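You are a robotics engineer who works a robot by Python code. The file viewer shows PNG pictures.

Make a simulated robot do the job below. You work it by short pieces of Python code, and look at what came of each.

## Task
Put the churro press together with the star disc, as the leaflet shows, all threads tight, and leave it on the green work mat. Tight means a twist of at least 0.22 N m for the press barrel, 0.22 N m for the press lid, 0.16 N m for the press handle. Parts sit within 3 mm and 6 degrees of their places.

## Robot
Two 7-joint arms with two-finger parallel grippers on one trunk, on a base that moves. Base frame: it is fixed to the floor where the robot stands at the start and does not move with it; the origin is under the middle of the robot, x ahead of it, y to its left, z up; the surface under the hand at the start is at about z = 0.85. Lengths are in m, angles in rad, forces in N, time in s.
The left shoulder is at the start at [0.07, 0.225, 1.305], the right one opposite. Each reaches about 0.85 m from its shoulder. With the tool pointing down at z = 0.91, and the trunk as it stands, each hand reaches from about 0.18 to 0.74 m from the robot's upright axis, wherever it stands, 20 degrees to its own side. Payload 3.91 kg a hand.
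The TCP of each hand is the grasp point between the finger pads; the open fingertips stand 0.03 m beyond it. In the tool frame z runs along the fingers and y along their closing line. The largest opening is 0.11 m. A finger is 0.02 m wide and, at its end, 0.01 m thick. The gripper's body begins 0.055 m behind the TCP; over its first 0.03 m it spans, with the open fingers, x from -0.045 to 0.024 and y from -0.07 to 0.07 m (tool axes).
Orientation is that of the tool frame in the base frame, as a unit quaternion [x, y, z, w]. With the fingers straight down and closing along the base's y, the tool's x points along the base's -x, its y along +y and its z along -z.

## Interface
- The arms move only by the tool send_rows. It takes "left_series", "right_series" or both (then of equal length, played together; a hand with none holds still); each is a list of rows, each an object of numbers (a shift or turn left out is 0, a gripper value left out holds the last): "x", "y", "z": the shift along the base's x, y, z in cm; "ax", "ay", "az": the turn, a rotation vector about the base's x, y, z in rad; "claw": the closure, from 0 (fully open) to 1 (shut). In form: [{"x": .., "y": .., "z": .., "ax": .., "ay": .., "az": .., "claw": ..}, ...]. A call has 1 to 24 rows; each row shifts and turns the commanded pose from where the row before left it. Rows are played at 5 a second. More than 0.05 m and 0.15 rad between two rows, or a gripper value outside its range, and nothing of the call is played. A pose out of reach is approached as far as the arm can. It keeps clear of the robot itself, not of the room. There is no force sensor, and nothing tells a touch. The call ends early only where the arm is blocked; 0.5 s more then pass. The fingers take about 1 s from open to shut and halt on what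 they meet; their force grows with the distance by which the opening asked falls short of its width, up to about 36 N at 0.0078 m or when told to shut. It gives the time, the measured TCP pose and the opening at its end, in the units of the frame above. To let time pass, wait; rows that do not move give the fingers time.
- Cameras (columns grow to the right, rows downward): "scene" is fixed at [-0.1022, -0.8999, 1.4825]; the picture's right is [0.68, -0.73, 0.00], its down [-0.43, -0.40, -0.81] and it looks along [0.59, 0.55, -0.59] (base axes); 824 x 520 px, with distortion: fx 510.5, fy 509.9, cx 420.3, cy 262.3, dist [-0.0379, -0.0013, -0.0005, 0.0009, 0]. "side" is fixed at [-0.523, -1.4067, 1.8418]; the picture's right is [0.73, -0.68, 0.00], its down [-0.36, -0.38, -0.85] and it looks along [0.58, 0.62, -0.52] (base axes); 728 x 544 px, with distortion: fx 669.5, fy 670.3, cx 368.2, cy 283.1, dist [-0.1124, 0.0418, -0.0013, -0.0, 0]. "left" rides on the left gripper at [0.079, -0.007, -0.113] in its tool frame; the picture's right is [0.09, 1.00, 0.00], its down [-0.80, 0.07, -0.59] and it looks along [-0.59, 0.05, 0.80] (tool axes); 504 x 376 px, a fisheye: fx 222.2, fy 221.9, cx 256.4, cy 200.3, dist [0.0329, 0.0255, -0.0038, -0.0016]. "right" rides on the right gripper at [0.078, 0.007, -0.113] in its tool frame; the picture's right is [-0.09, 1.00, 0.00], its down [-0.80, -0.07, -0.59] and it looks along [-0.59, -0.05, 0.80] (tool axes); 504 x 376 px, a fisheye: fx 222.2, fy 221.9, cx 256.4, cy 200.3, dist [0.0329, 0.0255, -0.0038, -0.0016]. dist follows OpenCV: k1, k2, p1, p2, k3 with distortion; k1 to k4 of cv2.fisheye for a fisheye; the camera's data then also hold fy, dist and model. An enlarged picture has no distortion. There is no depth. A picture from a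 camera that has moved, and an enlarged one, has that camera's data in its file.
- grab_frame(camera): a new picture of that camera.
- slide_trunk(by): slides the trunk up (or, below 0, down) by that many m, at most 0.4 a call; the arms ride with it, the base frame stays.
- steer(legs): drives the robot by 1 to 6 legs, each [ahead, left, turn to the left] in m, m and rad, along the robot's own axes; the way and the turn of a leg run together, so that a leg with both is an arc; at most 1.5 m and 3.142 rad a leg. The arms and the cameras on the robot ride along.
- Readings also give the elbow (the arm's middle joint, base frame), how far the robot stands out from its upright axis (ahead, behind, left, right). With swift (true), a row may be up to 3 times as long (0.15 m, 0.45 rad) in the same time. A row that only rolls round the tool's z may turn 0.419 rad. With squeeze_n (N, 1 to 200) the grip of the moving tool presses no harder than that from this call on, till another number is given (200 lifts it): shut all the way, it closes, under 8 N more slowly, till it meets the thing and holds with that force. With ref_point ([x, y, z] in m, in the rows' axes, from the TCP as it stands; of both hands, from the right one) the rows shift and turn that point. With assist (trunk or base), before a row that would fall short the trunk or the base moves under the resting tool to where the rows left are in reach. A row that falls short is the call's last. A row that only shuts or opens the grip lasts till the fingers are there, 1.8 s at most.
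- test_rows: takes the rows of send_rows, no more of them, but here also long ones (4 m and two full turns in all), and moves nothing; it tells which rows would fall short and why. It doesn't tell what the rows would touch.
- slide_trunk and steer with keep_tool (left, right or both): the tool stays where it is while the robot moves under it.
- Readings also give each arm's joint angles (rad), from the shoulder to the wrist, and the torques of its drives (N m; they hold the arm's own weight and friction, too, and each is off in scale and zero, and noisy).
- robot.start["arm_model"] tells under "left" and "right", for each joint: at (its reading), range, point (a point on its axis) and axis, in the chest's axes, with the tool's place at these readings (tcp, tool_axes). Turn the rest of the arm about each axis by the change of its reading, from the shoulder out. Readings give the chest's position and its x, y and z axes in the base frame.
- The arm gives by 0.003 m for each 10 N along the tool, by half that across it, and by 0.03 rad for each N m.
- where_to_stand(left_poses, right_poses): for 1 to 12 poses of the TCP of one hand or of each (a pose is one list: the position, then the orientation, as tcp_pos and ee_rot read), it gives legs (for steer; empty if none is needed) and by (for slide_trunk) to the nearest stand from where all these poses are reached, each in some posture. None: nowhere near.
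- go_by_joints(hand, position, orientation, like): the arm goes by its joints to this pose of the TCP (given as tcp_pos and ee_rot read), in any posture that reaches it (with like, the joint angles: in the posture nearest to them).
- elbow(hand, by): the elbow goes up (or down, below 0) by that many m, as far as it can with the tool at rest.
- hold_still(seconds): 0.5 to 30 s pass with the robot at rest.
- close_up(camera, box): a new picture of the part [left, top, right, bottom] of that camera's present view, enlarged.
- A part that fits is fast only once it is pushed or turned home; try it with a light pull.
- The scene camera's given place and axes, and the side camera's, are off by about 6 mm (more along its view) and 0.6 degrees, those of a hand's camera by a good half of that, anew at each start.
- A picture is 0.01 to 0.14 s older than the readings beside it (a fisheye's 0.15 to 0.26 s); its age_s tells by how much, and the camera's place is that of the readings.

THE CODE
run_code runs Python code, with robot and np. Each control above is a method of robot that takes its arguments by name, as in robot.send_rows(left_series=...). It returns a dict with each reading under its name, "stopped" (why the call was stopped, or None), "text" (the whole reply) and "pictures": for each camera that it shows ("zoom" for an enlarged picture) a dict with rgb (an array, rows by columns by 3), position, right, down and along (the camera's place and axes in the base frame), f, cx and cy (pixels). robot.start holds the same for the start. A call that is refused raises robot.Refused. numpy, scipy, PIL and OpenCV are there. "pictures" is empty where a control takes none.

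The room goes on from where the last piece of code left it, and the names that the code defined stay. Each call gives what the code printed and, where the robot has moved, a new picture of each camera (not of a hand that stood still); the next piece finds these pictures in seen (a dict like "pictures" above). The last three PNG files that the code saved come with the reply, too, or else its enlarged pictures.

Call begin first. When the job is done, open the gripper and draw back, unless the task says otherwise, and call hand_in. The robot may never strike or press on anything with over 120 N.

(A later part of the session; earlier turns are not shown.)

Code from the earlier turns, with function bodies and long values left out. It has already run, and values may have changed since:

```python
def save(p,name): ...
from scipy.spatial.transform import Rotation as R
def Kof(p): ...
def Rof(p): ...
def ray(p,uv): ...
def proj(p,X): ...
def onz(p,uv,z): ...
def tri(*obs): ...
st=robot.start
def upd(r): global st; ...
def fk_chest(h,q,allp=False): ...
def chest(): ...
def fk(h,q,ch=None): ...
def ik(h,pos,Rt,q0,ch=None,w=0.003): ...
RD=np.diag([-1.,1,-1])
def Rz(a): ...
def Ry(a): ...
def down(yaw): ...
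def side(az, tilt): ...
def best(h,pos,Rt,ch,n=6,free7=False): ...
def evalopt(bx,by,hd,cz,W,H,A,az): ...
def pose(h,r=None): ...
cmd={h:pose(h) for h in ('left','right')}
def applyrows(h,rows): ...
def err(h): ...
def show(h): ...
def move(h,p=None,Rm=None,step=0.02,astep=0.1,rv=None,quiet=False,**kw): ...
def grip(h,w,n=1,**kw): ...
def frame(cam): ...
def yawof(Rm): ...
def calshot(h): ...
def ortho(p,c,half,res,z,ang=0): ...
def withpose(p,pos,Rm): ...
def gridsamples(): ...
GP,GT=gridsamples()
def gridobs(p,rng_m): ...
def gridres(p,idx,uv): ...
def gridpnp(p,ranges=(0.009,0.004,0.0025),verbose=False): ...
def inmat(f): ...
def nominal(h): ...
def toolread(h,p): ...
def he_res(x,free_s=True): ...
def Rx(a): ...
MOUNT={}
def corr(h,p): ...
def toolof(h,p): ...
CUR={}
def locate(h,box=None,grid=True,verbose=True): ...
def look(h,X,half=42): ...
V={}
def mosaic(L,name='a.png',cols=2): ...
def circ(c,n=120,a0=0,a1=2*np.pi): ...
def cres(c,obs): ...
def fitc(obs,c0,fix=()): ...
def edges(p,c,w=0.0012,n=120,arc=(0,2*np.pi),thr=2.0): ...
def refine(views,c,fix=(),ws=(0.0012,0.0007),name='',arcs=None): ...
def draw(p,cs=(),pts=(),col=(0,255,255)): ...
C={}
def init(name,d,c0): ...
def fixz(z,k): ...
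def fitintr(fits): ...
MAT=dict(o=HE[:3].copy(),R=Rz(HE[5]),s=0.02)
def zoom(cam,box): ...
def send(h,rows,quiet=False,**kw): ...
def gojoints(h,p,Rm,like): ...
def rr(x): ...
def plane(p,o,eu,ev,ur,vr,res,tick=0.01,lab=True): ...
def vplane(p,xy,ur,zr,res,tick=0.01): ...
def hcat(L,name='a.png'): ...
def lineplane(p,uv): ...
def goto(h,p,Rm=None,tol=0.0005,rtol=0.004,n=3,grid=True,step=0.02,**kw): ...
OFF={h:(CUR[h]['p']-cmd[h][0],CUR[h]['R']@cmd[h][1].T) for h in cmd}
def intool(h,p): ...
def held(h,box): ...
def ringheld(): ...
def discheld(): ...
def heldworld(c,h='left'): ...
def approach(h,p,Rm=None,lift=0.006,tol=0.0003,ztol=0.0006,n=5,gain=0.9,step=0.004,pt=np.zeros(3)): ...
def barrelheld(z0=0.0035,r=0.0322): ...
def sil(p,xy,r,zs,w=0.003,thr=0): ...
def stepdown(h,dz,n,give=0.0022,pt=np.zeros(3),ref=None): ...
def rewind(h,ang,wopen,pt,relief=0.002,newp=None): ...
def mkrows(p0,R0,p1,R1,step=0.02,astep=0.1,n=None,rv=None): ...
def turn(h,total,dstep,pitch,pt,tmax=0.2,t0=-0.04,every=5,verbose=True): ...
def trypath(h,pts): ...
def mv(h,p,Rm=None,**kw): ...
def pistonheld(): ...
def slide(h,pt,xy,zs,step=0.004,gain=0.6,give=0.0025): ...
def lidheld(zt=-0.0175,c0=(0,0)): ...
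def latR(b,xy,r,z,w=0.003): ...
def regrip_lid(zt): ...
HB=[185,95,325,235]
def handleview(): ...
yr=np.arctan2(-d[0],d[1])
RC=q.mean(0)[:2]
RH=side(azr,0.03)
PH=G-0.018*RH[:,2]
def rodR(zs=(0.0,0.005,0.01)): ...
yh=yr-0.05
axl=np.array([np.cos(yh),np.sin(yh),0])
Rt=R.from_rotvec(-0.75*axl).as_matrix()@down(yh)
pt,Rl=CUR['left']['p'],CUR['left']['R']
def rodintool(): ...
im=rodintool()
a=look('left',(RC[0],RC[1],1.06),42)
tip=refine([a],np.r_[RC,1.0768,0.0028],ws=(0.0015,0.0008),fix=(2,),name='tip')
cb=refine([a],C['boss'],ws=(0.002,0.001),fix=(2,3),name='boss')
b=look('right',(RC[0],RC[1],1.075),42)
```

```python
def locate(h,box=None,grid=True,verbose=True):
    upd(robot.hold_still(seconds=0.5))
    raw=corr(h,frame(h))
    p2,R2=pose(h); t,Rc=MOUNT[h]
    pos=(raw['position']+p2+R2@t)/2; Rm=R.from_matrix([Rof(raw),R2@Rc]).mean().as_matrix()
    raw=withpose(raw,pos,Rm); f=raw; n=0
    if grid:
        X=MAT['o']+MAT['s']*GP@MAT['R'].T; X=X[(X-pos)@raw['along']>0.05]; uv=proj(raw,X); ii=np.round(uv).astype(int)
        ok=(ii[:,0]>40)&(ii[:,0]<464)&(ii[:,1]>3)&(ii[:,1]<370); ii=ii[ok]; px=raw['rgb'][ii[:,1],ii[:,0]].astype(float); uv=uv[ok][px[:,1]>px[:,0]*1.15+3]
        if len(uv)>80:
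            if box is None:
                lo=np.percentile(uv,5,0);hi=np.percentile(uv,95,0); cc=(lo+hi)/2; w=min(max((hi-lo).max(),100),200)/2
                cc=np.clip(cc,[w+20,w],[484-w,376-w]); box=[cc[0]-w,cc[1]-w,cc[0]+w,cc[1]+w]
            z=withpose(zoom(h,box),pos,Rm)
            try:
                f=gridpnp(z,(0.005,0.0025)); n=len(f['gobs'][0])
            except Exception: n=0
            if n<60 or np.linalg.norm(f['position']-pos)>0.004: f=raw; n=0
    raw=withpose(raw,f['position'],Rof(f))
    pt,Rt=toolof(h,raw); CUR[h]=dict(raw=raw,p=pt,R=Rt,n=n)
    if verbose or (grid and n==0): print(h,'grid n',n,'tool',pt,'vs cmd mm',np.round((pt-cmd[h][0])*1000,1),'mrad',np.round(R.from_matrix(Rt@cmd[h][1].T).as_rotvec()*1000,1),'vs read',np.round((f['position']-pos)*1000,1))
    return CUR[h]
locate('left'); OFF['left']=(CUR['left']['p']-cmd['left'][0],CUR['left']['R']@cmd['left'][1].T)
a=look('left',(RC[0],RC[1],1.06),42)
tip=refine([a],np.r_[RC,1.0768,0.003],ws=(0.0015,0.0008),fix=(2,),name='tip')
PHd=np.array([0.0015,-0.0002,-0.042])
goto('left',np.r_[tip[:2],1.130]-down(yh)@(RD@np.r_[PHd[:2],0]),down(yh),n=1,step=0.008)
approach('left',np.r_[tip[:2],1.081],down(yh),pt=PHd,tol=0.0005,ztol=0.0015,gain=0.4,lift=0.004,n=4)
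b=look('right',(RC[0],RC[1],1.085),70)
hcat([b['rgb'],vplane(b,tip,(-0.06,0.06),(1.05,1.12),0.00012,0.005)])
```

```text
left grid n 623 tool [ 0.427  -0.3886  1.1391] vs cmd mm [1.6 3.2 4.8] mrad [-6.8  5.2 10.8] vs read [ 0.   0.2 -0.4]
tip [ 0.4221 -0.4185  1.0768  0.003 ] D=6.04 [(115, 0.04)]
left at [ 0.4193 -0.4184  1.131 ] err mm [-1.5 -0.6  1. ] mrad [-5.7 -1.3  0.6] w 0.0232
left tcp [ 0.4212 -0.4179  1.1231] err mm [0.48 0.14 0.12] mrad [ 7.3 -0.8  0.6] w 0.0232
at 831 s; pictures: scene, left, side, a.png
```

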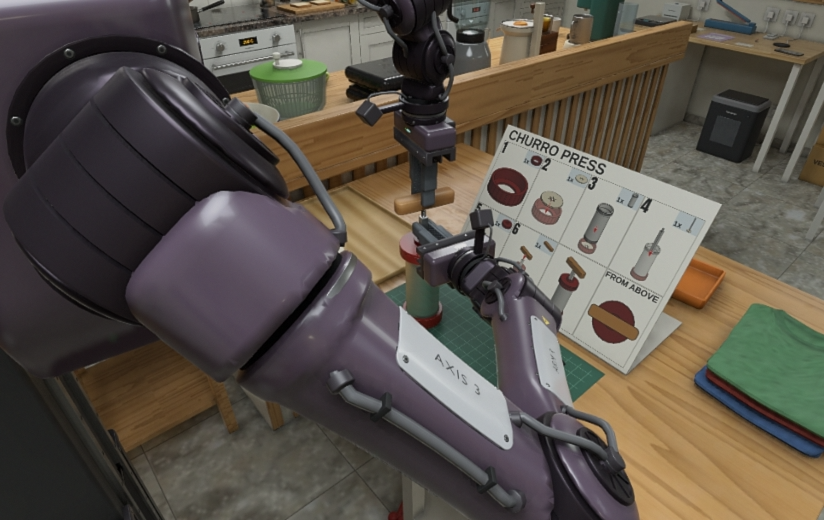

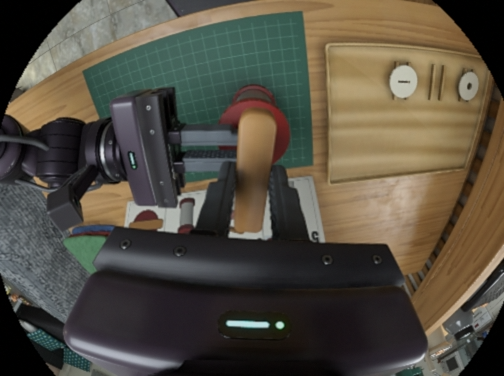

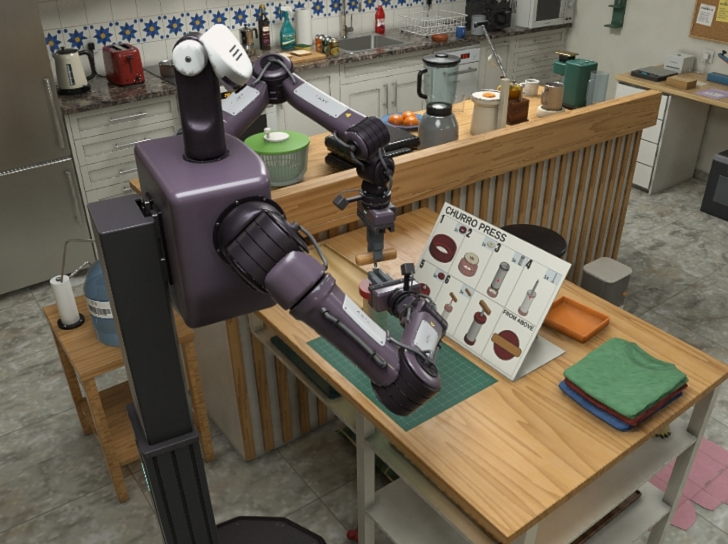

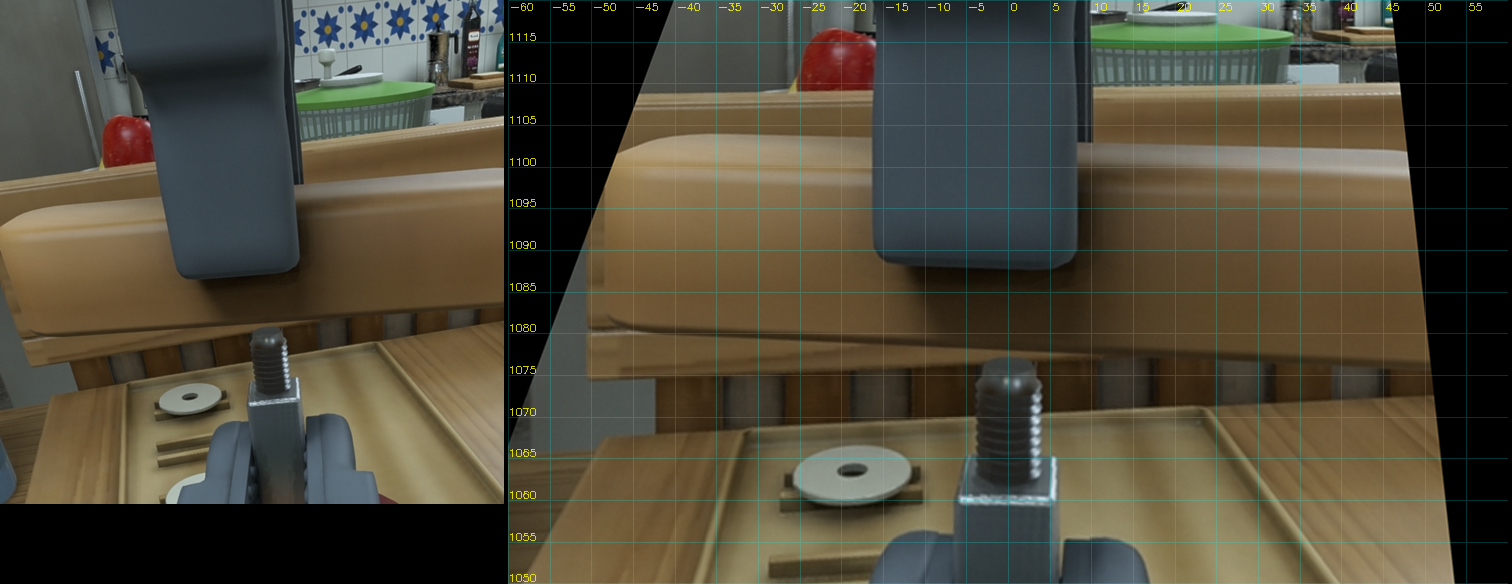

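```python
b=look('right',(RC[0],RC[1],1.085),95)
pt,Rl=CUR['left']['p'],CUR['left']['R']
bt=refine([b],tip,ws=(0.0012,0.0008),fix=(2,3),name='tip seen from right'); sh=np.r_[bt[:2]-tip[:2],0]; print(sh)
axl=-Rl[:,0].copy(); axl[2]=0
im1=plane(b,np.r_[tip[:2],0]+sh*0,axl,(0,0,1.),(-0.065,0.065),(1.05,1.12),0.00012,0.005)
im2=plane(b,np.r_[tip[:2],0]-0.0116*np.cross([0,0,1.],axl),axl,(0,0,1.),(-0.065,0.065),(1.07,1.12),0.00012,0.005)
save(np.vstack([im1,im2]),'a.png')
```

```text
tip seen from right [ 0.4218 -0.4186  1.0768  0.003 ] D=6.04 [(83, 0.27)]
[-0.0003 -0.0001  0.    ]
at 831 s; pictures: a.png
```

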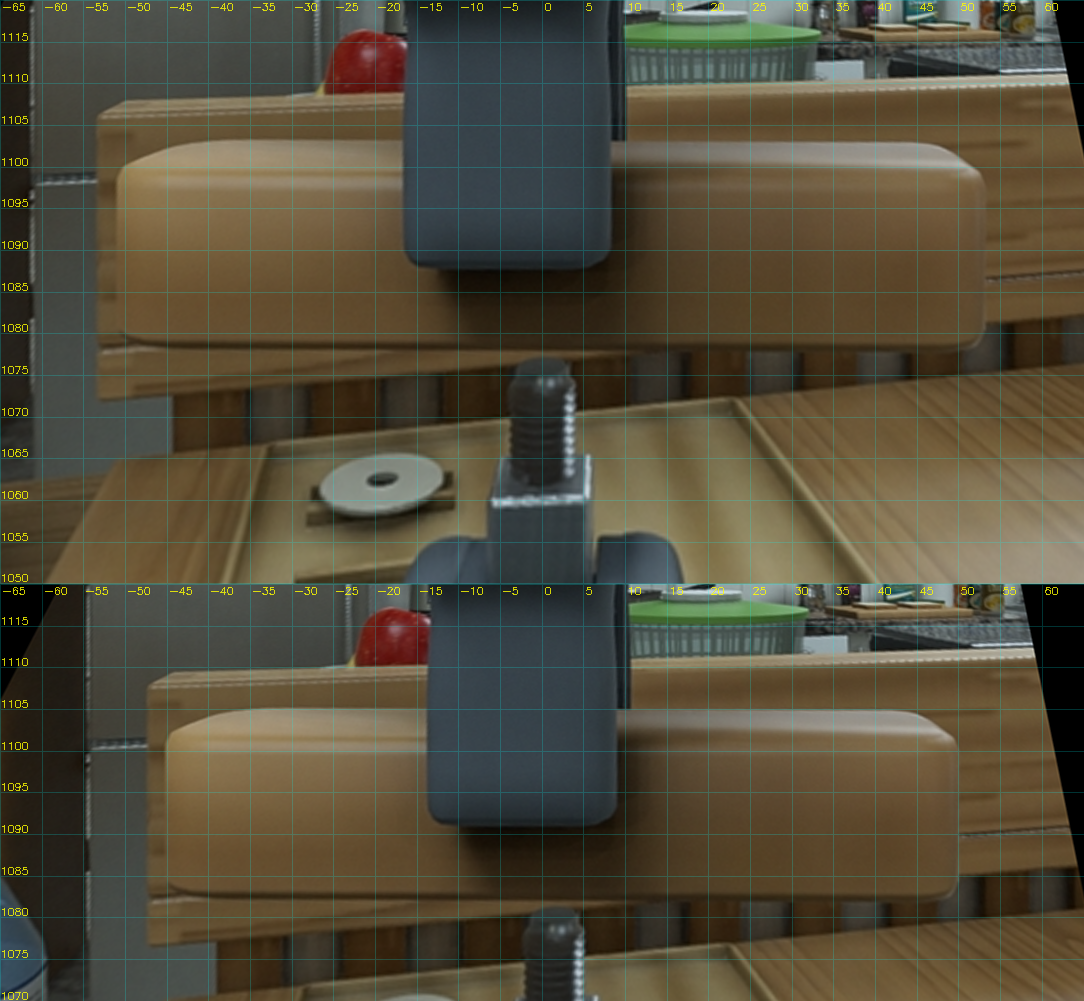

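```python
PHd=np.array([0.0029,-0.0002,-0.041]); TP=tip[:2].copy()
def centre(h,pt,xy,tol=0.0004,n=6,gain=0.4):
    for i in range(n):
        c=locate(h,verbose=False); P=c['p']+c['R']@(RD@pt); e=P[:2]-xy; print(P,np.round(e*1000,2),'tilt',np.round(c['R'][:2,2]*1000,0))
        if np.hypot(*e)<tol: break
        move(h,cmd[h][0]+np.r_[-gain*e,0],quiet=True)
centre('left',PHd,TP)
OFF['left']=(CUR['left']['p']-cmd['left'][0],OFF['left'][1])
ok=slide('left',PHd,TP,[1.079,1.077,1.075,1.073,1.071,1.069,1.067,1.065],gain=0.25,step=0.002,give=0.0015)
b=look('right',(RC[0],RC[1],1.085),95)
save(plane(b,np.r_[tip[:2],0],axl,(0,0,1.),(-0.065,0.065),(1.04,1.11),0.00012,0.005),'a.png')
```

```text
[ 0.4238 -0.4189  1.0821] [ 1.7  -0.44] tilt [0. 7.]
[ 0.424  -0.4189  1.0822] [ 1.84 -0.42] tilt [0. 7.]
[ 0.4229 -0.4198  1.0814] [ 0.78 -1.3 ] tilt [1. 7.]
[ 0.4221 -0.4193  1.0816] [ 0.03 -0.78] tilt [1. 7.]
[ 0.4221 -0.4193  1.0815] [ 0.   -0.85] tilt [1. 7.]
[ 0.4222 -0.4181  1.0816] [0.12 0.42] tilt [0. 8.]
pt [ 0.4215 -0.4193  1.0783] err [-0.6 -0.8 -0.7] tilt [1. 7.] tau [21.18, -0.04, 9.78, -2.26, -0.04, 0.18, -0.03]
pt [ 0.4215 -0.4175  1.0771] err [-0.6  1.   0.1] tilt [1. 7.] tau [20.88, -0.43, 9.57, -2.63, -0.06, 0.13, -0.05]
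pt [ 0.4231 -0.4184  1.0749] err [ 1.   0.1 -0.1] tilt [1. 7.] tau [21.35, 0.06, 9.53, -2.29, -0.1, 0.13, -0.04]
pt [ 0.422  -0.4179  1.0728] err [-0.1  0.6 -0.2] tilt [2. 6.] tau [20.36, 0.13, 9.28, -1.92, -0.31, 0.26, -0.05]
pt [ 0.4217 -0.4179  1.0712] err [-0.5  0.6  0.2] tilt [3. 6.] tau [19.51, 0.68, 8.73, -1.07, -0.66, 0.4, -0.01]
pt [ 0.4221 -0.4186  1.0693] err [-0.1 -0.1  0.3] tilt [3. 4.] tau [20.3, -0.16, 8.87, -1.36, -0.6, 0.49, -0.01]
pt [ 0.4221 -0.419   1.0692] err [ 0.  -0.5  2.2] tilt [2. 6.] tau [18.45, -0.32, 8.1, -1.24, -0.14, 0.37, -0.02]
resistance
at 844 s; pictures: scene, left, side, a.png
```

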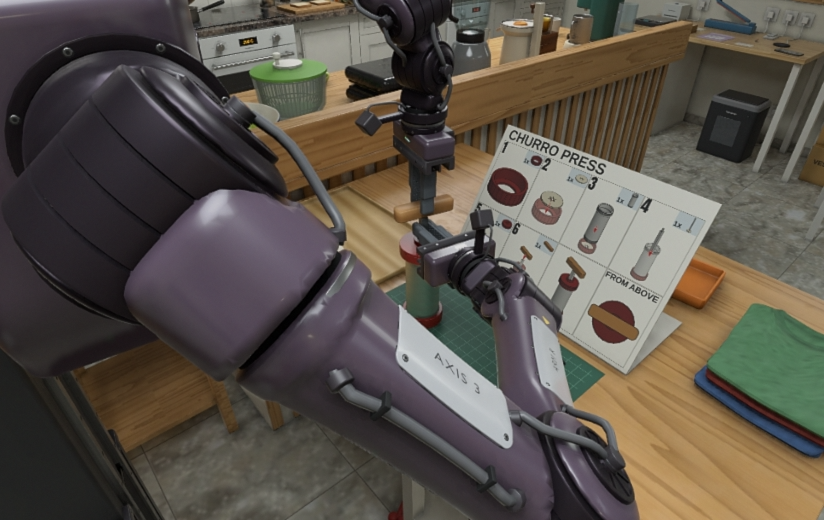

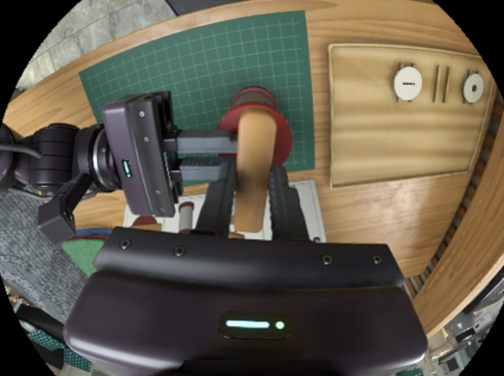

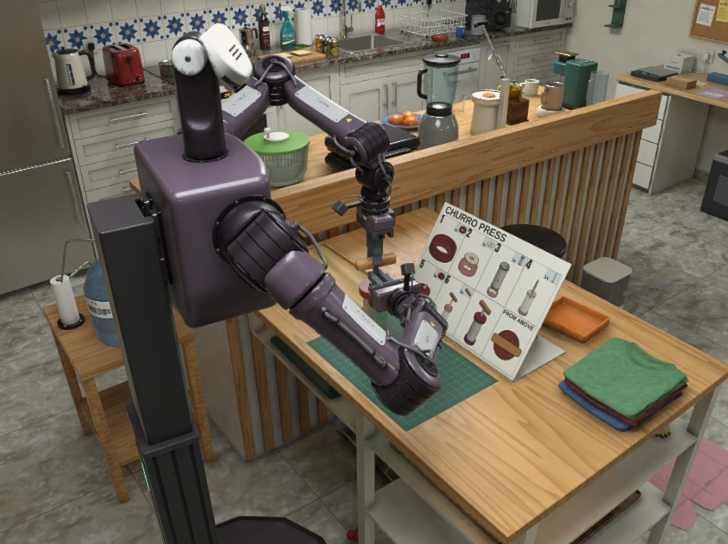

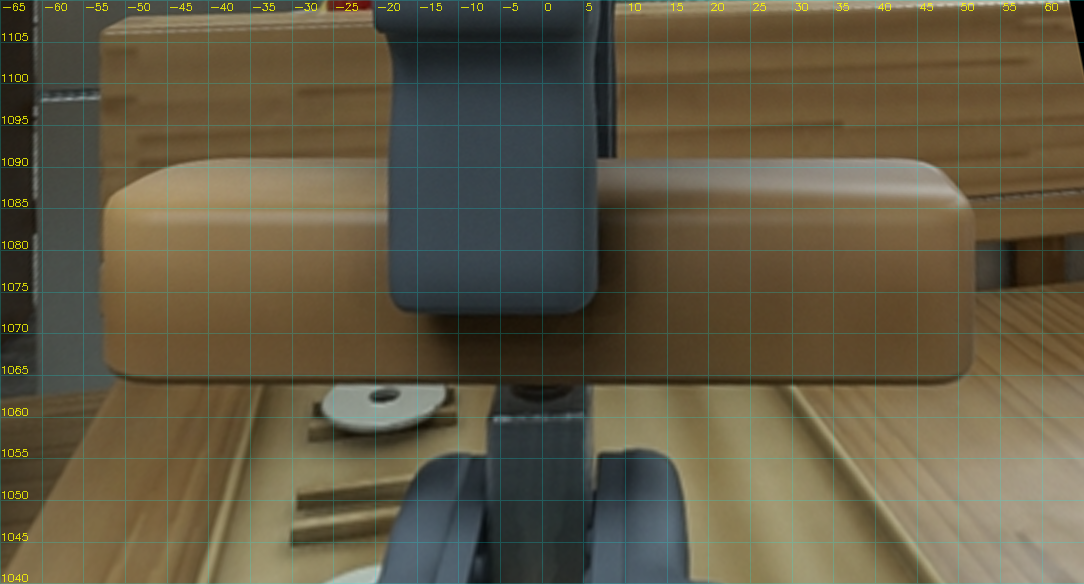

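```python
print(st['left_joint angles'])
ok=turn('left',-3.0,0.1,0.0015,PHd,tmax=0.13,every=5); print(ok)
b=look('right',(RC[0],RC[1],1.07),70); save(b,'a.png'); show('right')
```

```text
[2.002, 0.511, -2.047, 1.902, -1.213, 0.264, 2.815]
q7 2.33 z 1.1100 pt [ 0.422  -0.4195] off [-0.   0.8  7.5] lag 15 tilt [5. 5.] t1 18.3 t3 8.2 t7 [-0.01, -0.09, -0.03, 0.0, -0.06] after -0.01 w 0.0232
q7 1.84 z 1.1101 pt [ 0.4219 -0.4195] off [-0.2  1.   7.8] lag 11 tilt [6. 2.] t1 18.1 t3 7.9 t7 [-0.05, -0.02, -0.03, -0.08, -0.03] after -0.05 w 0.0232
q7 1.36 z 1.1099 pt [ 0.4216 -0.4196] off [-0.6  0.9  7.6] lag 13 tilt [ 6. -1.] t1 17.8 t3 7.6 t7 [-0.05, -0.06, -0.02, -0.07, -0.01] after 0.00 w 0.0232
q7 0.87 z 1.1098 pt [ 0.4214 -0.4195] off [-0.6  1.2  7.7] lag 13 tilt [ 4. -4.] t1 17.4 t3 7.1 t7 [-0.05, 0.0, -0.07, -0.04, -0.03] after -0.03 w 0.0232
q7 0.37 z 1.1097 pt [ 0.4215 -0.4197] off [-0.2  0.9  7.6] lag 12 tilt [ 0. -3.] t1 18.5 t3 8.3 t7 [-0.05, -0.04, -0.03, -0.03, -0.05] after 0.00 w 0.0232
q7 -0.13 z 1.1095 pt [ 0.4208 -0.4194] off [-1.2  1.4  7.6] lag 14 tilt [ 1. -3.] t1 16.8 t3 7.6 t7 [-0.02, -0.03, -0.05, 0.01, -0.01] after -0.01 w 0.0232
True
right t=862.8 pos [ 0.4153 -0.439   1.0415] w 0.0112 err mm [-0.5 -3.2 -0.5] mrad [ 3.  1. -2.] q [ 0.64  0.57 -1.22  1.56 -0.32  0.53 -2.49] tau [14.65 -2.04  7.37  7.29  1.53  1.01 -0.04]
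at 863 s; pictures: scene, left, side, a.png
```

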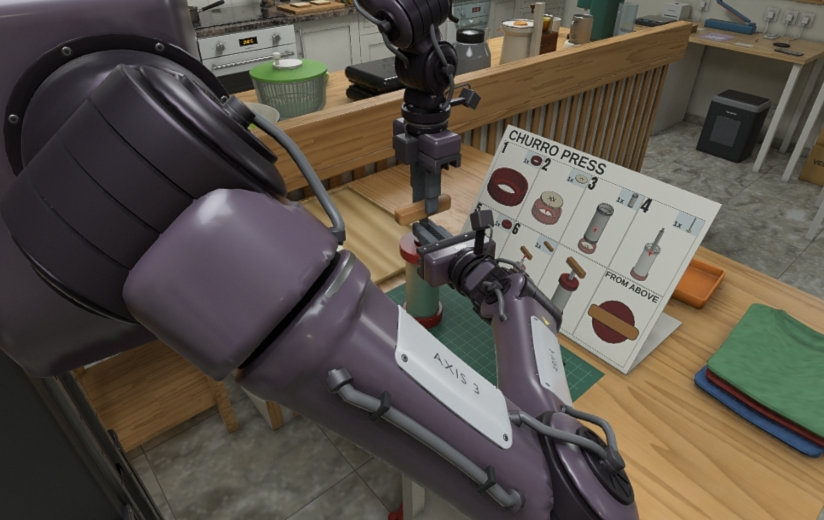

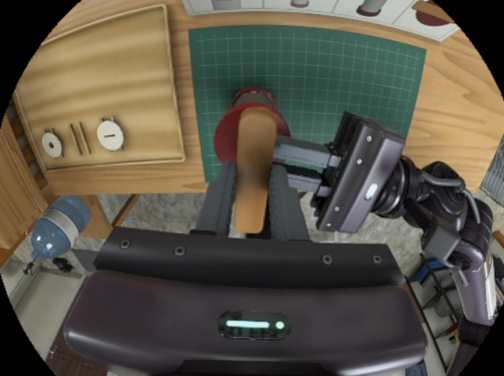

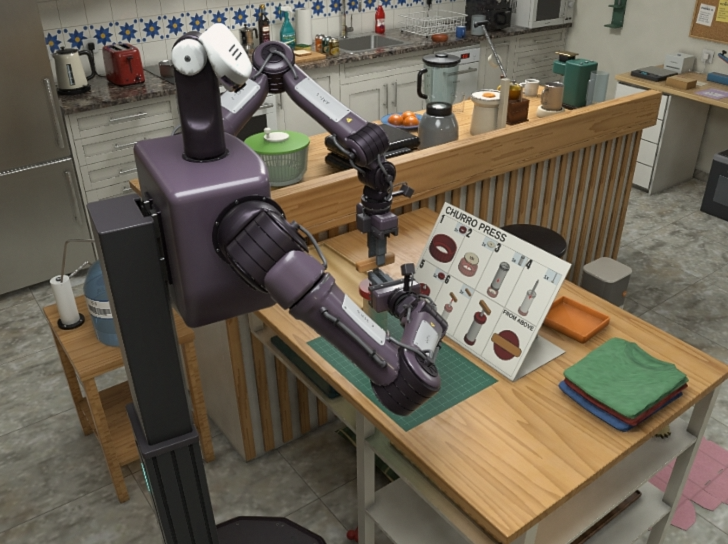

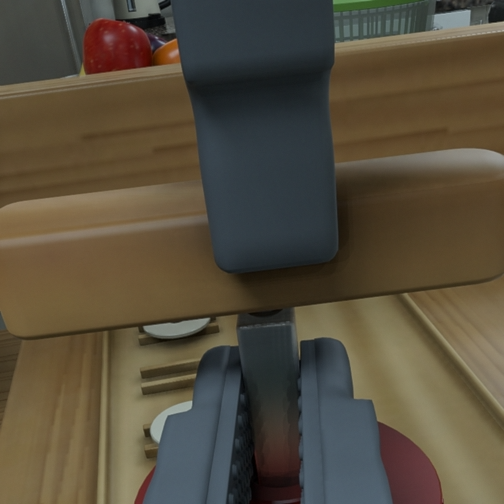

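```python
move('left',cmd['left'][0]+[0.0004,0.0007,0.0005],quiet=True)
ok=turn('left',-2.4,0.1,0.0015,PHd,tmax=0.13,every=8); print(ok)
HZ=CUR['left']['p'][2]+PHd[2]; print('handle bottom',HZ)
def regrip_handle(pt,hz_,back=np.pi,depth=0.036,first=False):
    """open, rise over the handle, turn back, come down centred on the stud"""
    c=CUR['left']; P=c['p']+c['R']@(RD@pt); y0=yawof(c['R'])
    move('left',cmd['left'][0]+[0,0,0.001],quiet=True)
    grip('left',0.04,n=2,quiet=True)
    move('left',cmd['left'][0]+[0,0,hz_+0.021+0.038-c['p'][2]],step=0.01,quiet=True)
    p0,R0=cmd['left']; ax=p0+R0@(RD@np.r_[pt[:2],0])
    send('left',mkrows(p0,R0,ax,None,n=int(np.ceil(back/0.14)),rv=np.array([0,0,back])),quiet=True)
    c=locate('left',verbose=False); OFF['left']=(c['p']-cmd['left'][0],c['R']@cmd['left'][1].T)
    z=held('left',HB); zz=hz_+0.0195-c['p'][2]
    return plane(z,(0,0,zz),(0,1,0),(-1,0,0),(-0.03,0.03),(-0.06,0.06),0.0002,0.005),y0+back,P
im,yn,P=regrip_handle(PHd,HZ); print(yn,P,CUR['left']['p'],yawof(CUR['left']['R']))
b=look('right',(RC[0],RC[1],1.07),80); hcat([im,b['rgb']])
```

```text
q7 -0.93 z 1.1094 pt [ 0.4217 -0.4182] off [-0.3  1.8  7. ] lag 10 tilt [-6. -4.] t1 19.4 t3 7.5 t7 [-0.05, -0.03, -0.01, -0.02, -0.01, -0.03, -0.02, -0.03] after 0.02 w 0.0232
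q7 -1.73 z 1.1093 pt [ 0.4219 -0.4186] off [-0.1  1.2  7.1] lag 9 tilt [-7.  3.] t1 18.6 t3 7.5 t7 [-0.03, -0.05, -0.02, -0.03, -0.05, -0.03, -0.04, -0.01] after 0.00 w 0.0232
q7 -2.50 z 1.1091 pt [ 0.422  -0.4186] off [-0.3  1.   7.1] lag 11 tilt [-1.  5.] t1 16.9 t3 6.1 t7 [-0.04, -0.06, -0.05, -0.02, -0.05, -0.04, -0.07, -0.03] after -0.05 w 0.0232
True
handle bottom 1.0681075882761606
3.666973196543826 [ 0.422  -0.4186  1.0681] [ 0.422  -0.4188  1.1264] -2.6158595396720083
at 886 s; pictures: scene, left, side, a.png
```

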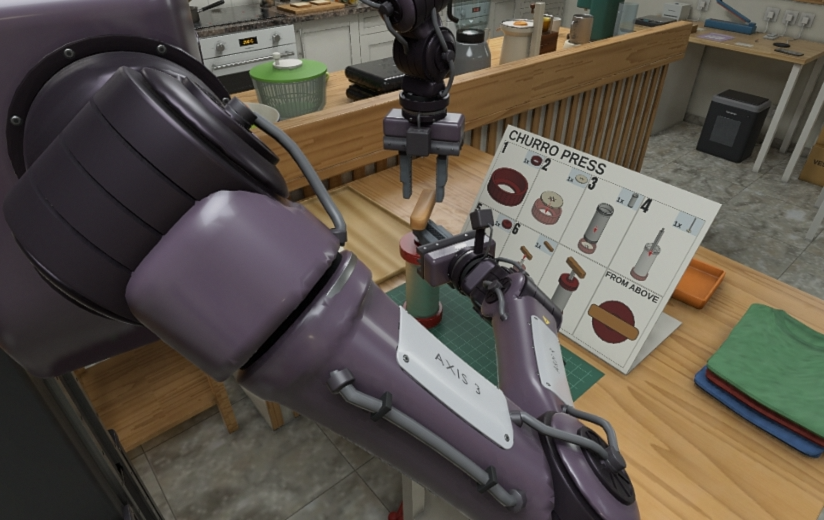

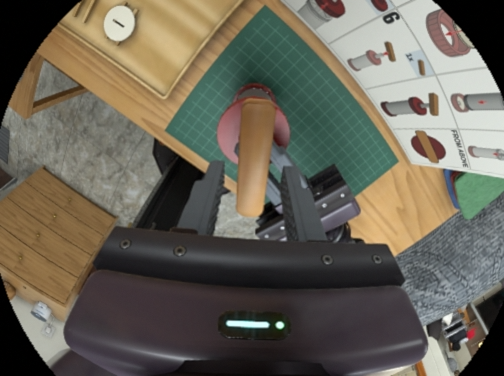

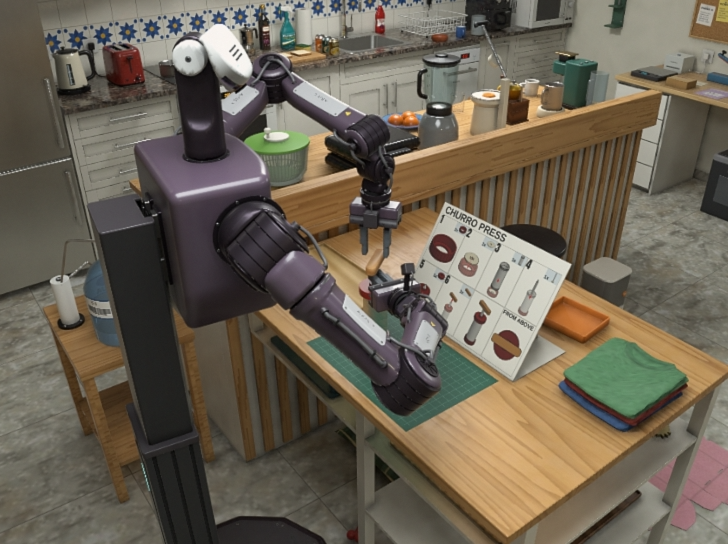

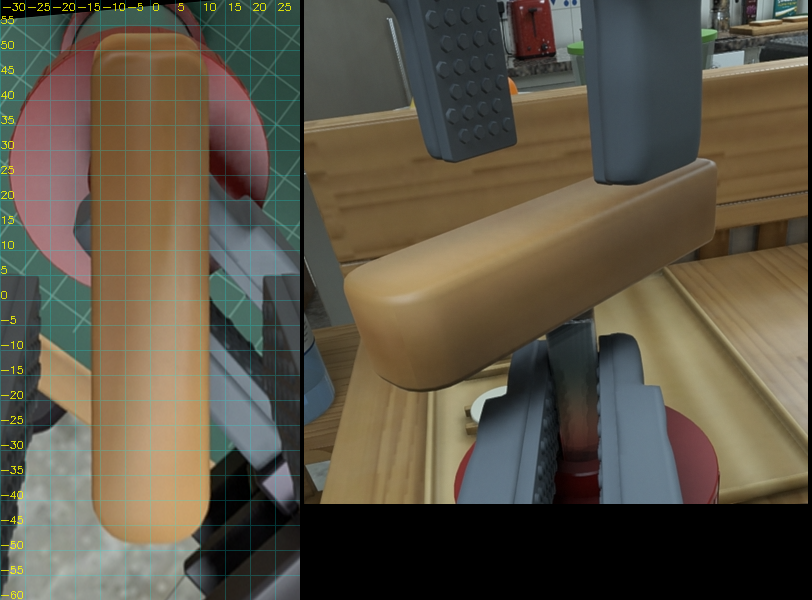

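```python
PH0=np.array([0,-0.0002,-0.036])
def down_grip(yn,hz_):
    goto('left',(TP[0],TP[1],hz_+0.036),down(yn),n=1,step=0.008)
    c=CUR['left']; P=c['p']+c['R']@(RD@PH0)
    if np.hypot(*(P[:2]-TP))>0.0008: centre('left',PH0,TP,tol=0.0008,n=3)
    grip('left',0,n=3,squeeze_n=34,quiet=True)
    c=locate('left',verbose=False)
    pt=RD@((np.r_[TP,hz_]-c['p'])@c['R']); pt[1]=-0.0002
    move('left',cmd['left'][0]+[0,0,-0.0004],quiet=True)
    print('pt',pt,'w',st['left_width']); return pt
for k in range(4):
    PHd=down_grip(yn,HZ)
    ok=turn('left',-3.1,0.1,0.00125,PHd,tmax=0.13,every=16)
    HZ=CUR['left']['p'][2]+PHd[2]; print('stroke',k,ok,'handle bottom %.4f'%HZ)
    if not ok: break
    im,yn,P=regrip_handle(PHd,HZ)
b=look('right',(RC[0],RC[1],1.07),80); hcat([im,b['rgb']]); show('right')
```

```text
left at [ 0.4224 -0.4177  1.1041] err mm [0.3 0.8 0. ] mrad [-2.4 -4.  -1.8] w 0.0406
[ 0.4227 -0.4174  1.0683] [0.57 1.06] tilt [ 4. -2.]
[ 0.4221 -0.4181  1.0682] [-0.04  0.37] tilt [ 4. -2.]
pt [ 0.0001 -0.0002 -0.0364] w 0.0232
q7 -0.99 z 1.1042 pt [ 0.4219 -0.4185] off [-0.3  1.5  6.2] lag 8 tilt [-2. -8.] t1 19.1 t3 6.7 t7 [-0.02, -0.02, -0.04, 0.01, -0.04, -0.05, -0.04, -0.06, -0.05, -0.03, -0.03, -0.04, -0.02, -0.03, -0.05, -0.05] after -0.05 w 0.0232
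q7 -2.48 z 1.1038 pt [ 0.4217 -0.419 ] off [-0.2  0.8  6.1] lag 7 tilt [-5. -0.] t1 19.3 t3 7.3 t7 [-0.04, -0.03, -0.06, -0.02, -0.04, -0.04, -0.01, -0.03, -0.09, -0.08, -0.04, -0.04, -0.03, -0.01, -0.01] after 0.05 w 0.0232
stroke 0 True handle bottom 1.0674
left at [ 0.4201 -0.4191  1.1031] err mm [-2.  -0.6 -0.3] mrad [ 1.3 -3.6  3.4] w 0.0403
[ 0.4204 -0.4189  1.0673] [-1.76 -0.46] tilt [4. 1.]
[ 0.4217 -0.4192  1.0666] [-0.4  -0.72] tilt [4. 1.]
[ 0.4216 -0.418   1.0668] [-0.52  0.5 ] tilt [4. 1.]
pt [ 0.0001 -0.0002 -0.0348] w 0.0235
q7 -0.96 z 1.1021 pt [ 0.4223 -0.418 ] off [-0.4  1.2  5. ] lag 12 tilt [-1. -6.] t1 21.8 t3 7.6 t7 [-0.06, -0.06, -0.05, -0.02, -0.02, 0.02, -0.02, -0.06, -0.01, -0.02, -0.03, -0.03, -0.04, -0.03, -0.05, -0.03] after 0.01 w 0.0235
q7 -2.46 z 1.1017 pt [ 0.4226 -0.4177] off [0.  1.6 5. ] lag 9 tilt [-3. -5.] t1 21.7 t3 6.9 t7 [-0.03, -0.04, -0.03, -0.07, -0.08, -0.02, -0.06, -0.04, -0.03, -0.06, -0.01, -0.06, -0.06, -0.04, -0.04] after -0.04 w 0.0235
stroke 1 True handle bottom 1.0668
left at [ 0.4219 -0.4196  1.1027] err mm [-0.2 -1.2 -0.1] mrad [-3.  -3.8  1.5] w 0.0403
[ 0.4219 -0.4196  1.0668] [-0.19 -1.14] tilt [ 4. -3.]
[ 0.4226 -0.4192  1.0672] [ 0.44 -0.74] tilt [ 4. -3.]
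[ 0.4232 -0.4188  1.0664] [ 1.09 -0.29] tilt [ 4. -3.]
pt [ 0.0002 -0.0002 -0.0353] w 0.0233
q7 -0.93 z 1.1018 pt [ 0.422  -0.4188] off [0.1 1.8 5.3] lag 9 tilt [-2. -6.] t1 20.4 t3 8.4 t7 [-0.06, 0.0, -0.04, -0.04, -0.03, -0.07, -0.02, -0.05, -0.04, -0.04, -0.05, -0.01, -0.06, -0.02, -0.03, -0.05] after -0.02 w 0.0233
q7 -2.41 z 1.1016 pt [ 0.4222 -0.4185] off [0.5 2.3 5.5] lag 11 tilt [-5. -4.] t1 21.6 t3 7.8 t7 [-0.04, -0.05, -0.01, 0.02, -0.08, -0.01, -0.05, -0.04, -0.05, -0.02, -0.02, -0.03, -0.06, -0.01, -0.04] after -0.03 w 0.0233
stroke 2 True handle bottom 1.0663
left at [ 0.423  -0.418   1.1026] err mm [0.9 0.5 0.3] mrad [3.8 1.  4.4] w 0.0403
[ 0.4229 -0.4179  1.0657] [0.8  0.54] tilt [-1.  4.]
[ 0.4228 -0.418   1.0658] [0.73 0.52] tilt [-1.  4.]
[ 0.4219 -0.4189  1.0661] [-0.17 -0.43] tilt [-1.  4.]
pt [ 0.0001 -0.0002 -0.035 ] w 0.0234
q7 -0.88 z 1.1014 pt [ 0.4217 -0.4184] off [-0.5  1.7  5.6] lag 7 tilt [ 8. -3.] t1 20.9 t3 8.5 t7 [-0.02, -0.06, -0.04, -0.02, -0.01, -0.04, -0.04, -0.05, -0.04, -0.02, -0.06, -0.02, -0.04, -0.02, 0.01, 0.02] after 0.04 w 0.0234
q7 -2.37 z 1.1006 pt [ 0.4221 -0.4188] off [0.3 1.8 5.2] lag 7 tilt [-2. -8.] t1 21.2 t3 8.0 t7 [-0.05, -0.01, 0.0, -0.03, -0.06, -0.03, -0.02, -0.04, -0.05, -0.06, -0.04, -0.06, -0.05, -0.01, -0.05] after 0.02 w 0.0234
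stroke 3 True handle bottom 1.0656
right t=1013.0 pos [ 0.4148 -0.4385  1.0421] w 0.0112 err mm [-1.  -2.7  0.1] mrad [ 1.  1. -3.] q [ 0.64  0.57 -1.23  1.56 -0.32  0.52 -2.49] tau [13.76 -0.33  6.7   6.79  1.24  1.04 -0.05]
at 1013 s; pictures: scene, left, side, a.png
```

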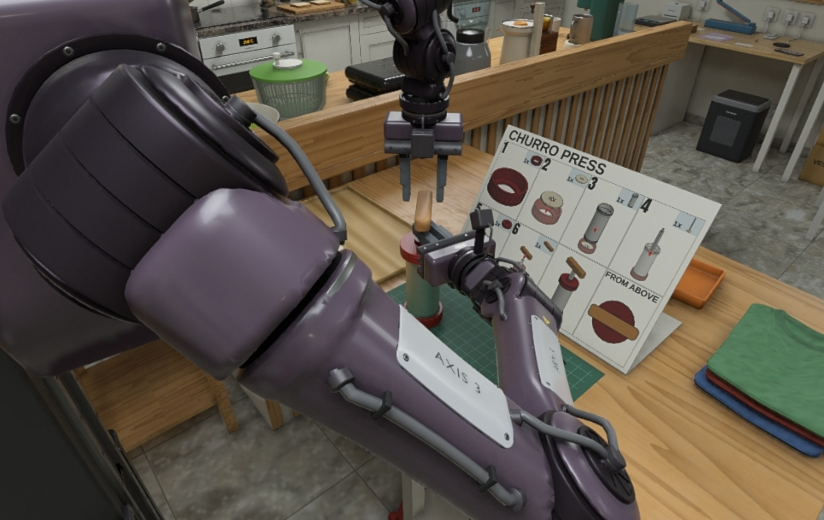

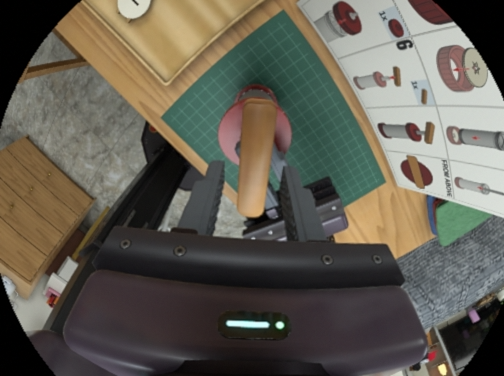

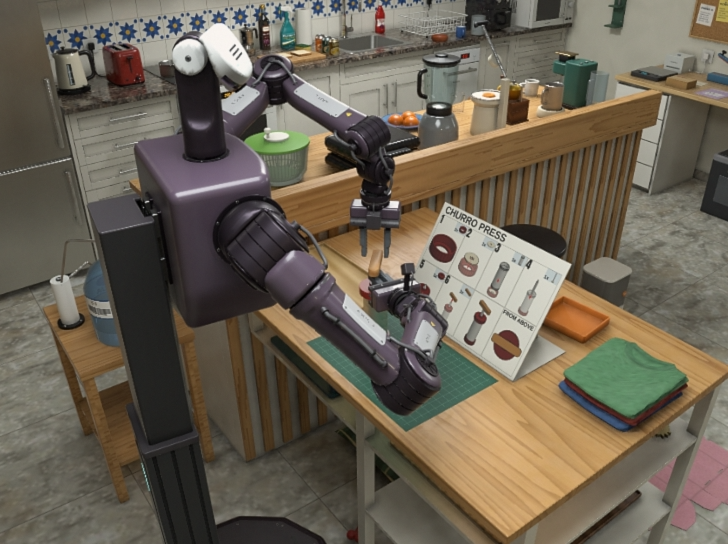

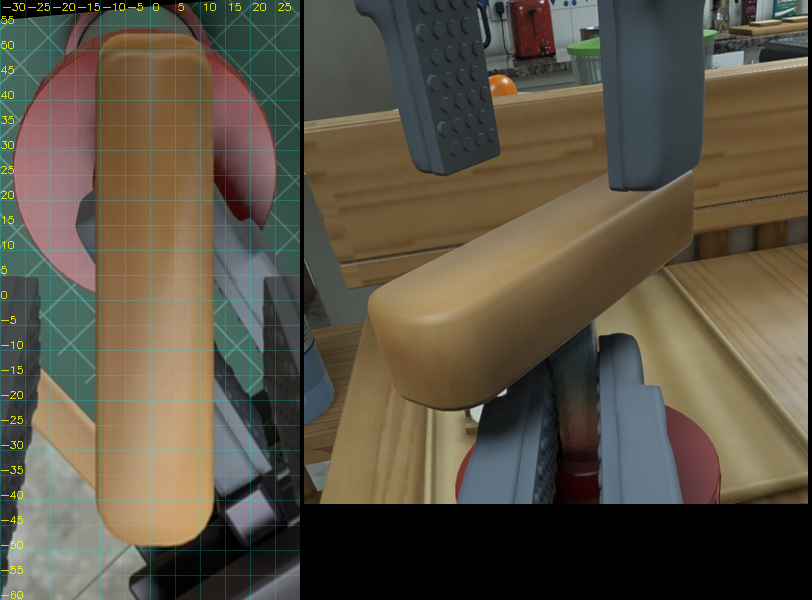

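```python
for k in range(5):
    PHd=down_grip(yn,HZ)
    ok=turn('left',-3.15,0.05,0.00125,PHd,tmax=0.13,every=21)
    HZ=CUR['left']['p'][2]+PHd[2]; print('stroke',k,ok,'handle bottom %.4f'%HZ)
    if not ok: break
    im,yn,P=regrip_handle(PHd,HZ)
b=look('right',(RC[0],RC[1],1.07),80); hcat([b['rgb']]); show('right')
```

```text
left at [ 0.4222 -0.4185  1.1033] err mm [ 0.  -0.1  1.6] mrad [ 5.1 -1.3  2.8] w 0.0404
pt [ 0.     -0.0002 -0.0369] w 0.0233
q7 -0.31 z 1.1024 pt [ 0.4218 -0.4184] off [-1.2  1.6  5.5] lag 12 tilt [ 5. -0.] t1 20.1 t3 8.8 t7 [-0.05, -0.08, -0.03, -0.03, 0.01, -0.05, -0.03, -0.01, -0.07, 0.02, -0.03, -0.02, -0.01, 0.03, -0.01, -0.03, -0.02, -0.06, 0.02, -0.07, -0.03] after 0.01 w 0.0233
q7 -1.33 z 1.1022 pt [ 0.4221 -0.4185] off [-0.7  1.8  5.5] lag 11 tilt [ 1. -5.] t1 19.7 t3 6.8 t7 [-0.05, 0.0, 0.01, 0.0, -0.03, -0.07, -0.03, -0.04, -0.02, 0.01, -0.05, -0.03, -0.07, -0.03, -0.06, -0.03, -0.04, -0.03, -0.01, -0.02, -0.01] after -0.03 w 0.0233
q7 -2.37 z 1.1019 pt [ 0.422  -0.4186] off [-0.6  1.7  5.4] lag 15 tilt [-2. -5.] t1 19.9 t3 6.7 t7 [-0.02, -0.02, -0.04, -0.03, -0.03, -0.06, -0.04, -0.03, -0.04, -0.05, -0.01, -0.01, -0.01, 0.01, -0.04, -0.06, -0.04, -0.03, -0.03, -0.04, -0.05] after -0.01 w 0.0233
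stroke 0 True handle bottom 1.0650
left at [ 0.4212 -0.4191  1.1008] err mm [-0.9 -0.6 -0.2] mrad [-3.7 -1.4  2.9] w 0.0404
[ 0.4212 -0.419   1.0649] [-0.87 -0.51] tilt [ 2. -4.]
[ 0.4212 -0.419   1.0649] [-0.89 -0.49] tilt [ 1. -4.]
[ 0.4219 -0.4185  1.0652] [-0.19 -0.05] tilt [ 1. -4.]
pt [-0.0002 -0.0002 -0.0356] w 0.0233
q7 -0.31 z 1.1003 pt [ 0.4219 -0.4186] off [-0.6  0.7  5.1] lag 19 tilt [ 1. -7.] t1 20.9 t3 9.3 t7 [-0.05, -0.02, -0.05, -0.02, -0.04, -0.02, -0.01, -0.03, -0.05, -0.03, -0.03, -0.07, -0.06, -0.05, -0.04, -0.05, 0.0, -0.03, -0.05, -0.07, 0.02] after 0.01 w 0.0233
q7 -1.33 z 1.1002 pt [ 0.422  -0.4185] off [-0.3  0.8  5.2] lag 14 tilt [-4. -7.] t1 20.8 t3 8.3 t7 [-0.03, -0.06, -0.07, 0.01, -0.07, -0.03, 0.01, -0.07, -0.03, -0.03, 0.0, 0.0, -0.01, -0.01, -0.04, -0.02, -0.04, -0.03, -0.04, -0.03, 0.0] after -0.02 w 0.0233
q7 -2.38 z 1.1000 pt [ 0.4221 -0.418 ] off [-0.1  1.3  5.2] lag 21 tilt [-4. -5.] t1 20.1 t3 6.5 t7 [0.0, -0.01, -0.03, -0.04, -0.04, -0.02, -0.02, -0.05, -0.02, -0.05, -0.06, 0.0, -0.04, -0.02, -0.05, -0.03, -0.07, -0.06, -0.07, -0.03, -0.03] after -0.03 w 0.0233
stroke 1 True handle bottom 1.0643
left at [ 0.4212 -0.4196  1.1007] err mm [-0.9 -1.1  0.4] mrad [ 0.8 -5.9  1.8] w 0.0405
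[ 0.4214 -0.4194  1.0649] [-0.69 -0.87] tilt [6. 1.]
[ 0.4219 -0.4204  1.0641] [-0.17 -1.92] tilt [6. 1.]
[ 0.4219 -0.4191  1.0645] [-0.24 -0.66] tilt [6. 1.]
pt [ 0.0001 -0.0002 -0.0364] w 0.0236
q7 -0.02 z 1.1006 pt [ 0.4219 -0.4181] off [-0.9  1.5  5.7] lag 29 tilt [ 6. -5.] t1 19.2 t3 7.5 t7 [-0.07, -0.03, 0.0, -0.01, -0.04, -0.03, 0.02, -0.04, -0.02, 0.01, -0.03, -0.06, -0.06, -0.07, -0.14] after -0.12 w 0.0236
stroke 2 False handle bottom 1.0642
right t=1119.3 pos [ 0.4156 -0.4374  1.0422] w 0.0112 err mm [-0.2 -1.6  0.2] mrad [-0.  3. -3.] q [ 0.64  0.57 -1.23  1.56 -0.31  0.52 -2.5 ] tau [14.2   0.74  7.59  5.78  1.55  0.79 -0.08]
at 1119 s; pictures: scene, left, side, a.png
```

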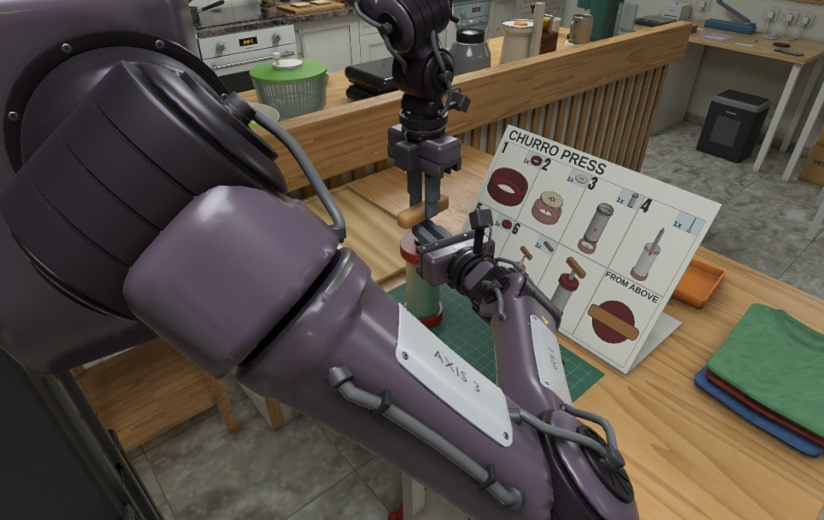

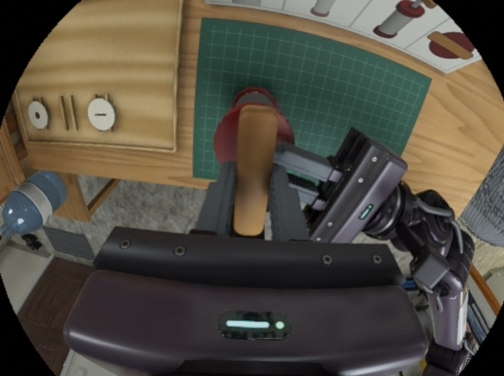

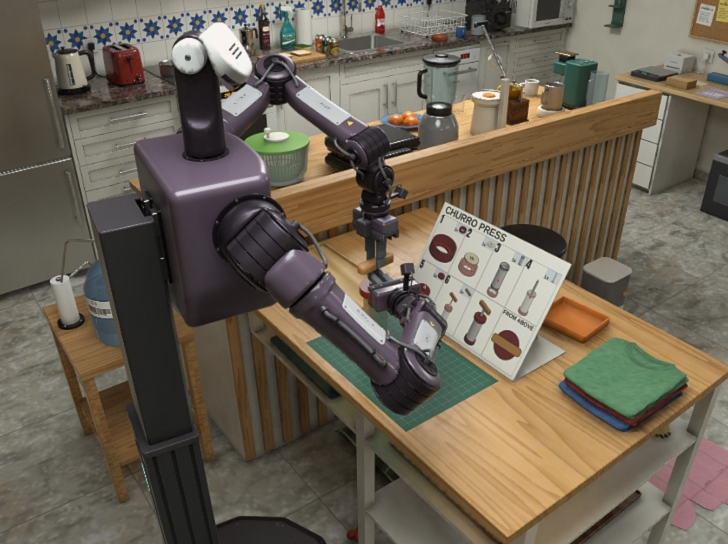

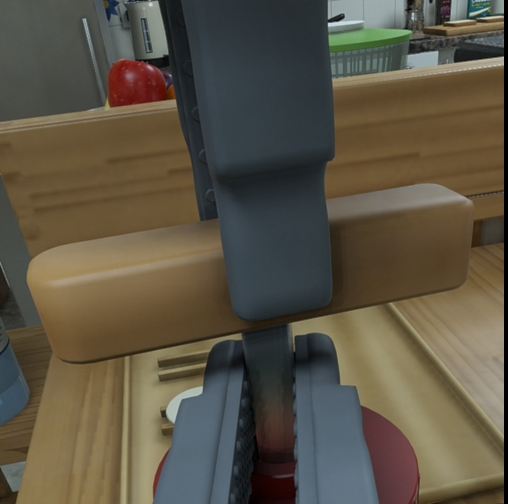

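```python
locate('left'); show('left'); show('right')
RB2=[190,70,310,190]; r3=zoom('right',RB2)
print(turn('left',-0.6,0.02,0.00125,PHd,tmax=0.30,every=4))
T=[]
for i in range(6): upd(robot.hold_still(seconds=0.5)); T.append(st['left_joint torques'][6])
print(T,np.mean(T)+0.04); show('left'); show('right')
r4=zoom('right',RB2); mosaic([r3,r4])
```

```text
left grid n 777 tool [ 0.4217 -0.4182  1.1006] vs cmd mm [-0.9  1.5  5.7] mrad [ 3.4 -1.  29.4] vs read [-0.9 -0.4  0.4]
left t=1119.8 pos [ 0.4231 -0.4179  1.0997] w 0.0236 err mm [0.5 1.8 4.8] mrad [ 4. -1. 30.] q [ 2.    0.5  -2.1   1.9  -1.16  0.25 -0.02] tau [19.05 -0.47  7.33 -1.2  -0.84  0.38 -0.14]
right t=1119.8 pos [ 0.4156 -0.4374  1.0422] w 0.0112 err mm [-0.2 -1.6  0.2] mrad [-0.  3. -3.] q [ 0.64  0.57 -1.23  1.56 -0.31  0.52 -2.5 ] tau [14.22  0.4   7.64  5.7   1.58  0.88 -0.07]
q7 -0.10 z 1.1005 pt [ 0.4219 -0.4184] off [-0.9  1.2  5.6] lag 24 tilt [ 7. -4.] t1 19.0 t3 8.0 t7 [-0.11, -0.14, -0.12, -0.19] after -0.14 w 0.0236
q7 -0.18 z 1.1006 pt [ 0.4225 -0.4184] off [-0.2  1.3  5.7] lag 29 tilt [ 5. -7.] t1 20.6 t3 9.2 t7 [-0.18, -0.19, -0.19, -0.21] after -0.15 w 0.0236
q7 -0.25 z 1.1005 pt [ 0.4222 -0.4188] off [-0.5  0.9  5.6] lag 29 tilt [ 5. -5.] t1 19.6 t3 8.3 t7 [-0.19, -0.14, -0.22, -0.25] after -0.22 w 0.0236
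q7 -0.33 z 1.1005 pt [ 0.4222 -0.4185] off [-0.6  1.2  5.6] lag 29 tilt [ 5. -7.] t1 19.3 t3 7.7 t7 [-0.22, -0.2, -0.23, -0.23] after -0.18 w 0.0236
q7 -0.37 z 1.1005 pt [ 0.4225 -0.4178] off [-0.3  2.   5.7] lag 31 tilt [ 5. -8.] t1 19.5 t3 7.2 t7 [-0.24, -0.35] after -0.31 w 0.0236
False
[-0.31, -0.35, -0.37, -0.33, -0.36, -0.35] -0.305
left t=1133.6 pos [ 0.4226 -0.4172  1.1007] w 0.0236 err mm [-0.   2.5  5.8] mrad [ 2. -3. 31.] q [ 2.03  0.49 -2.13  1.9  -1.13  0.27 -0.37] tau [19.74  0.01  7.4  -1.74 -0.81  0.13 -0.35]
right t=1133.6 pos [ 0.4159 -0.4362  1.042 ] w 0.011 err mm [ 0.1 -0.4  0. ] mrad [ -2.   3. -13.] q [ 0.63  0.57 -1.22  1.56 -0.31  0.51 -2.49] tau [13.98  0.43  6.93  6.02  1.19  1.28 -0.12]
at 1134 s; pictures: scene, left, side, a.png
```

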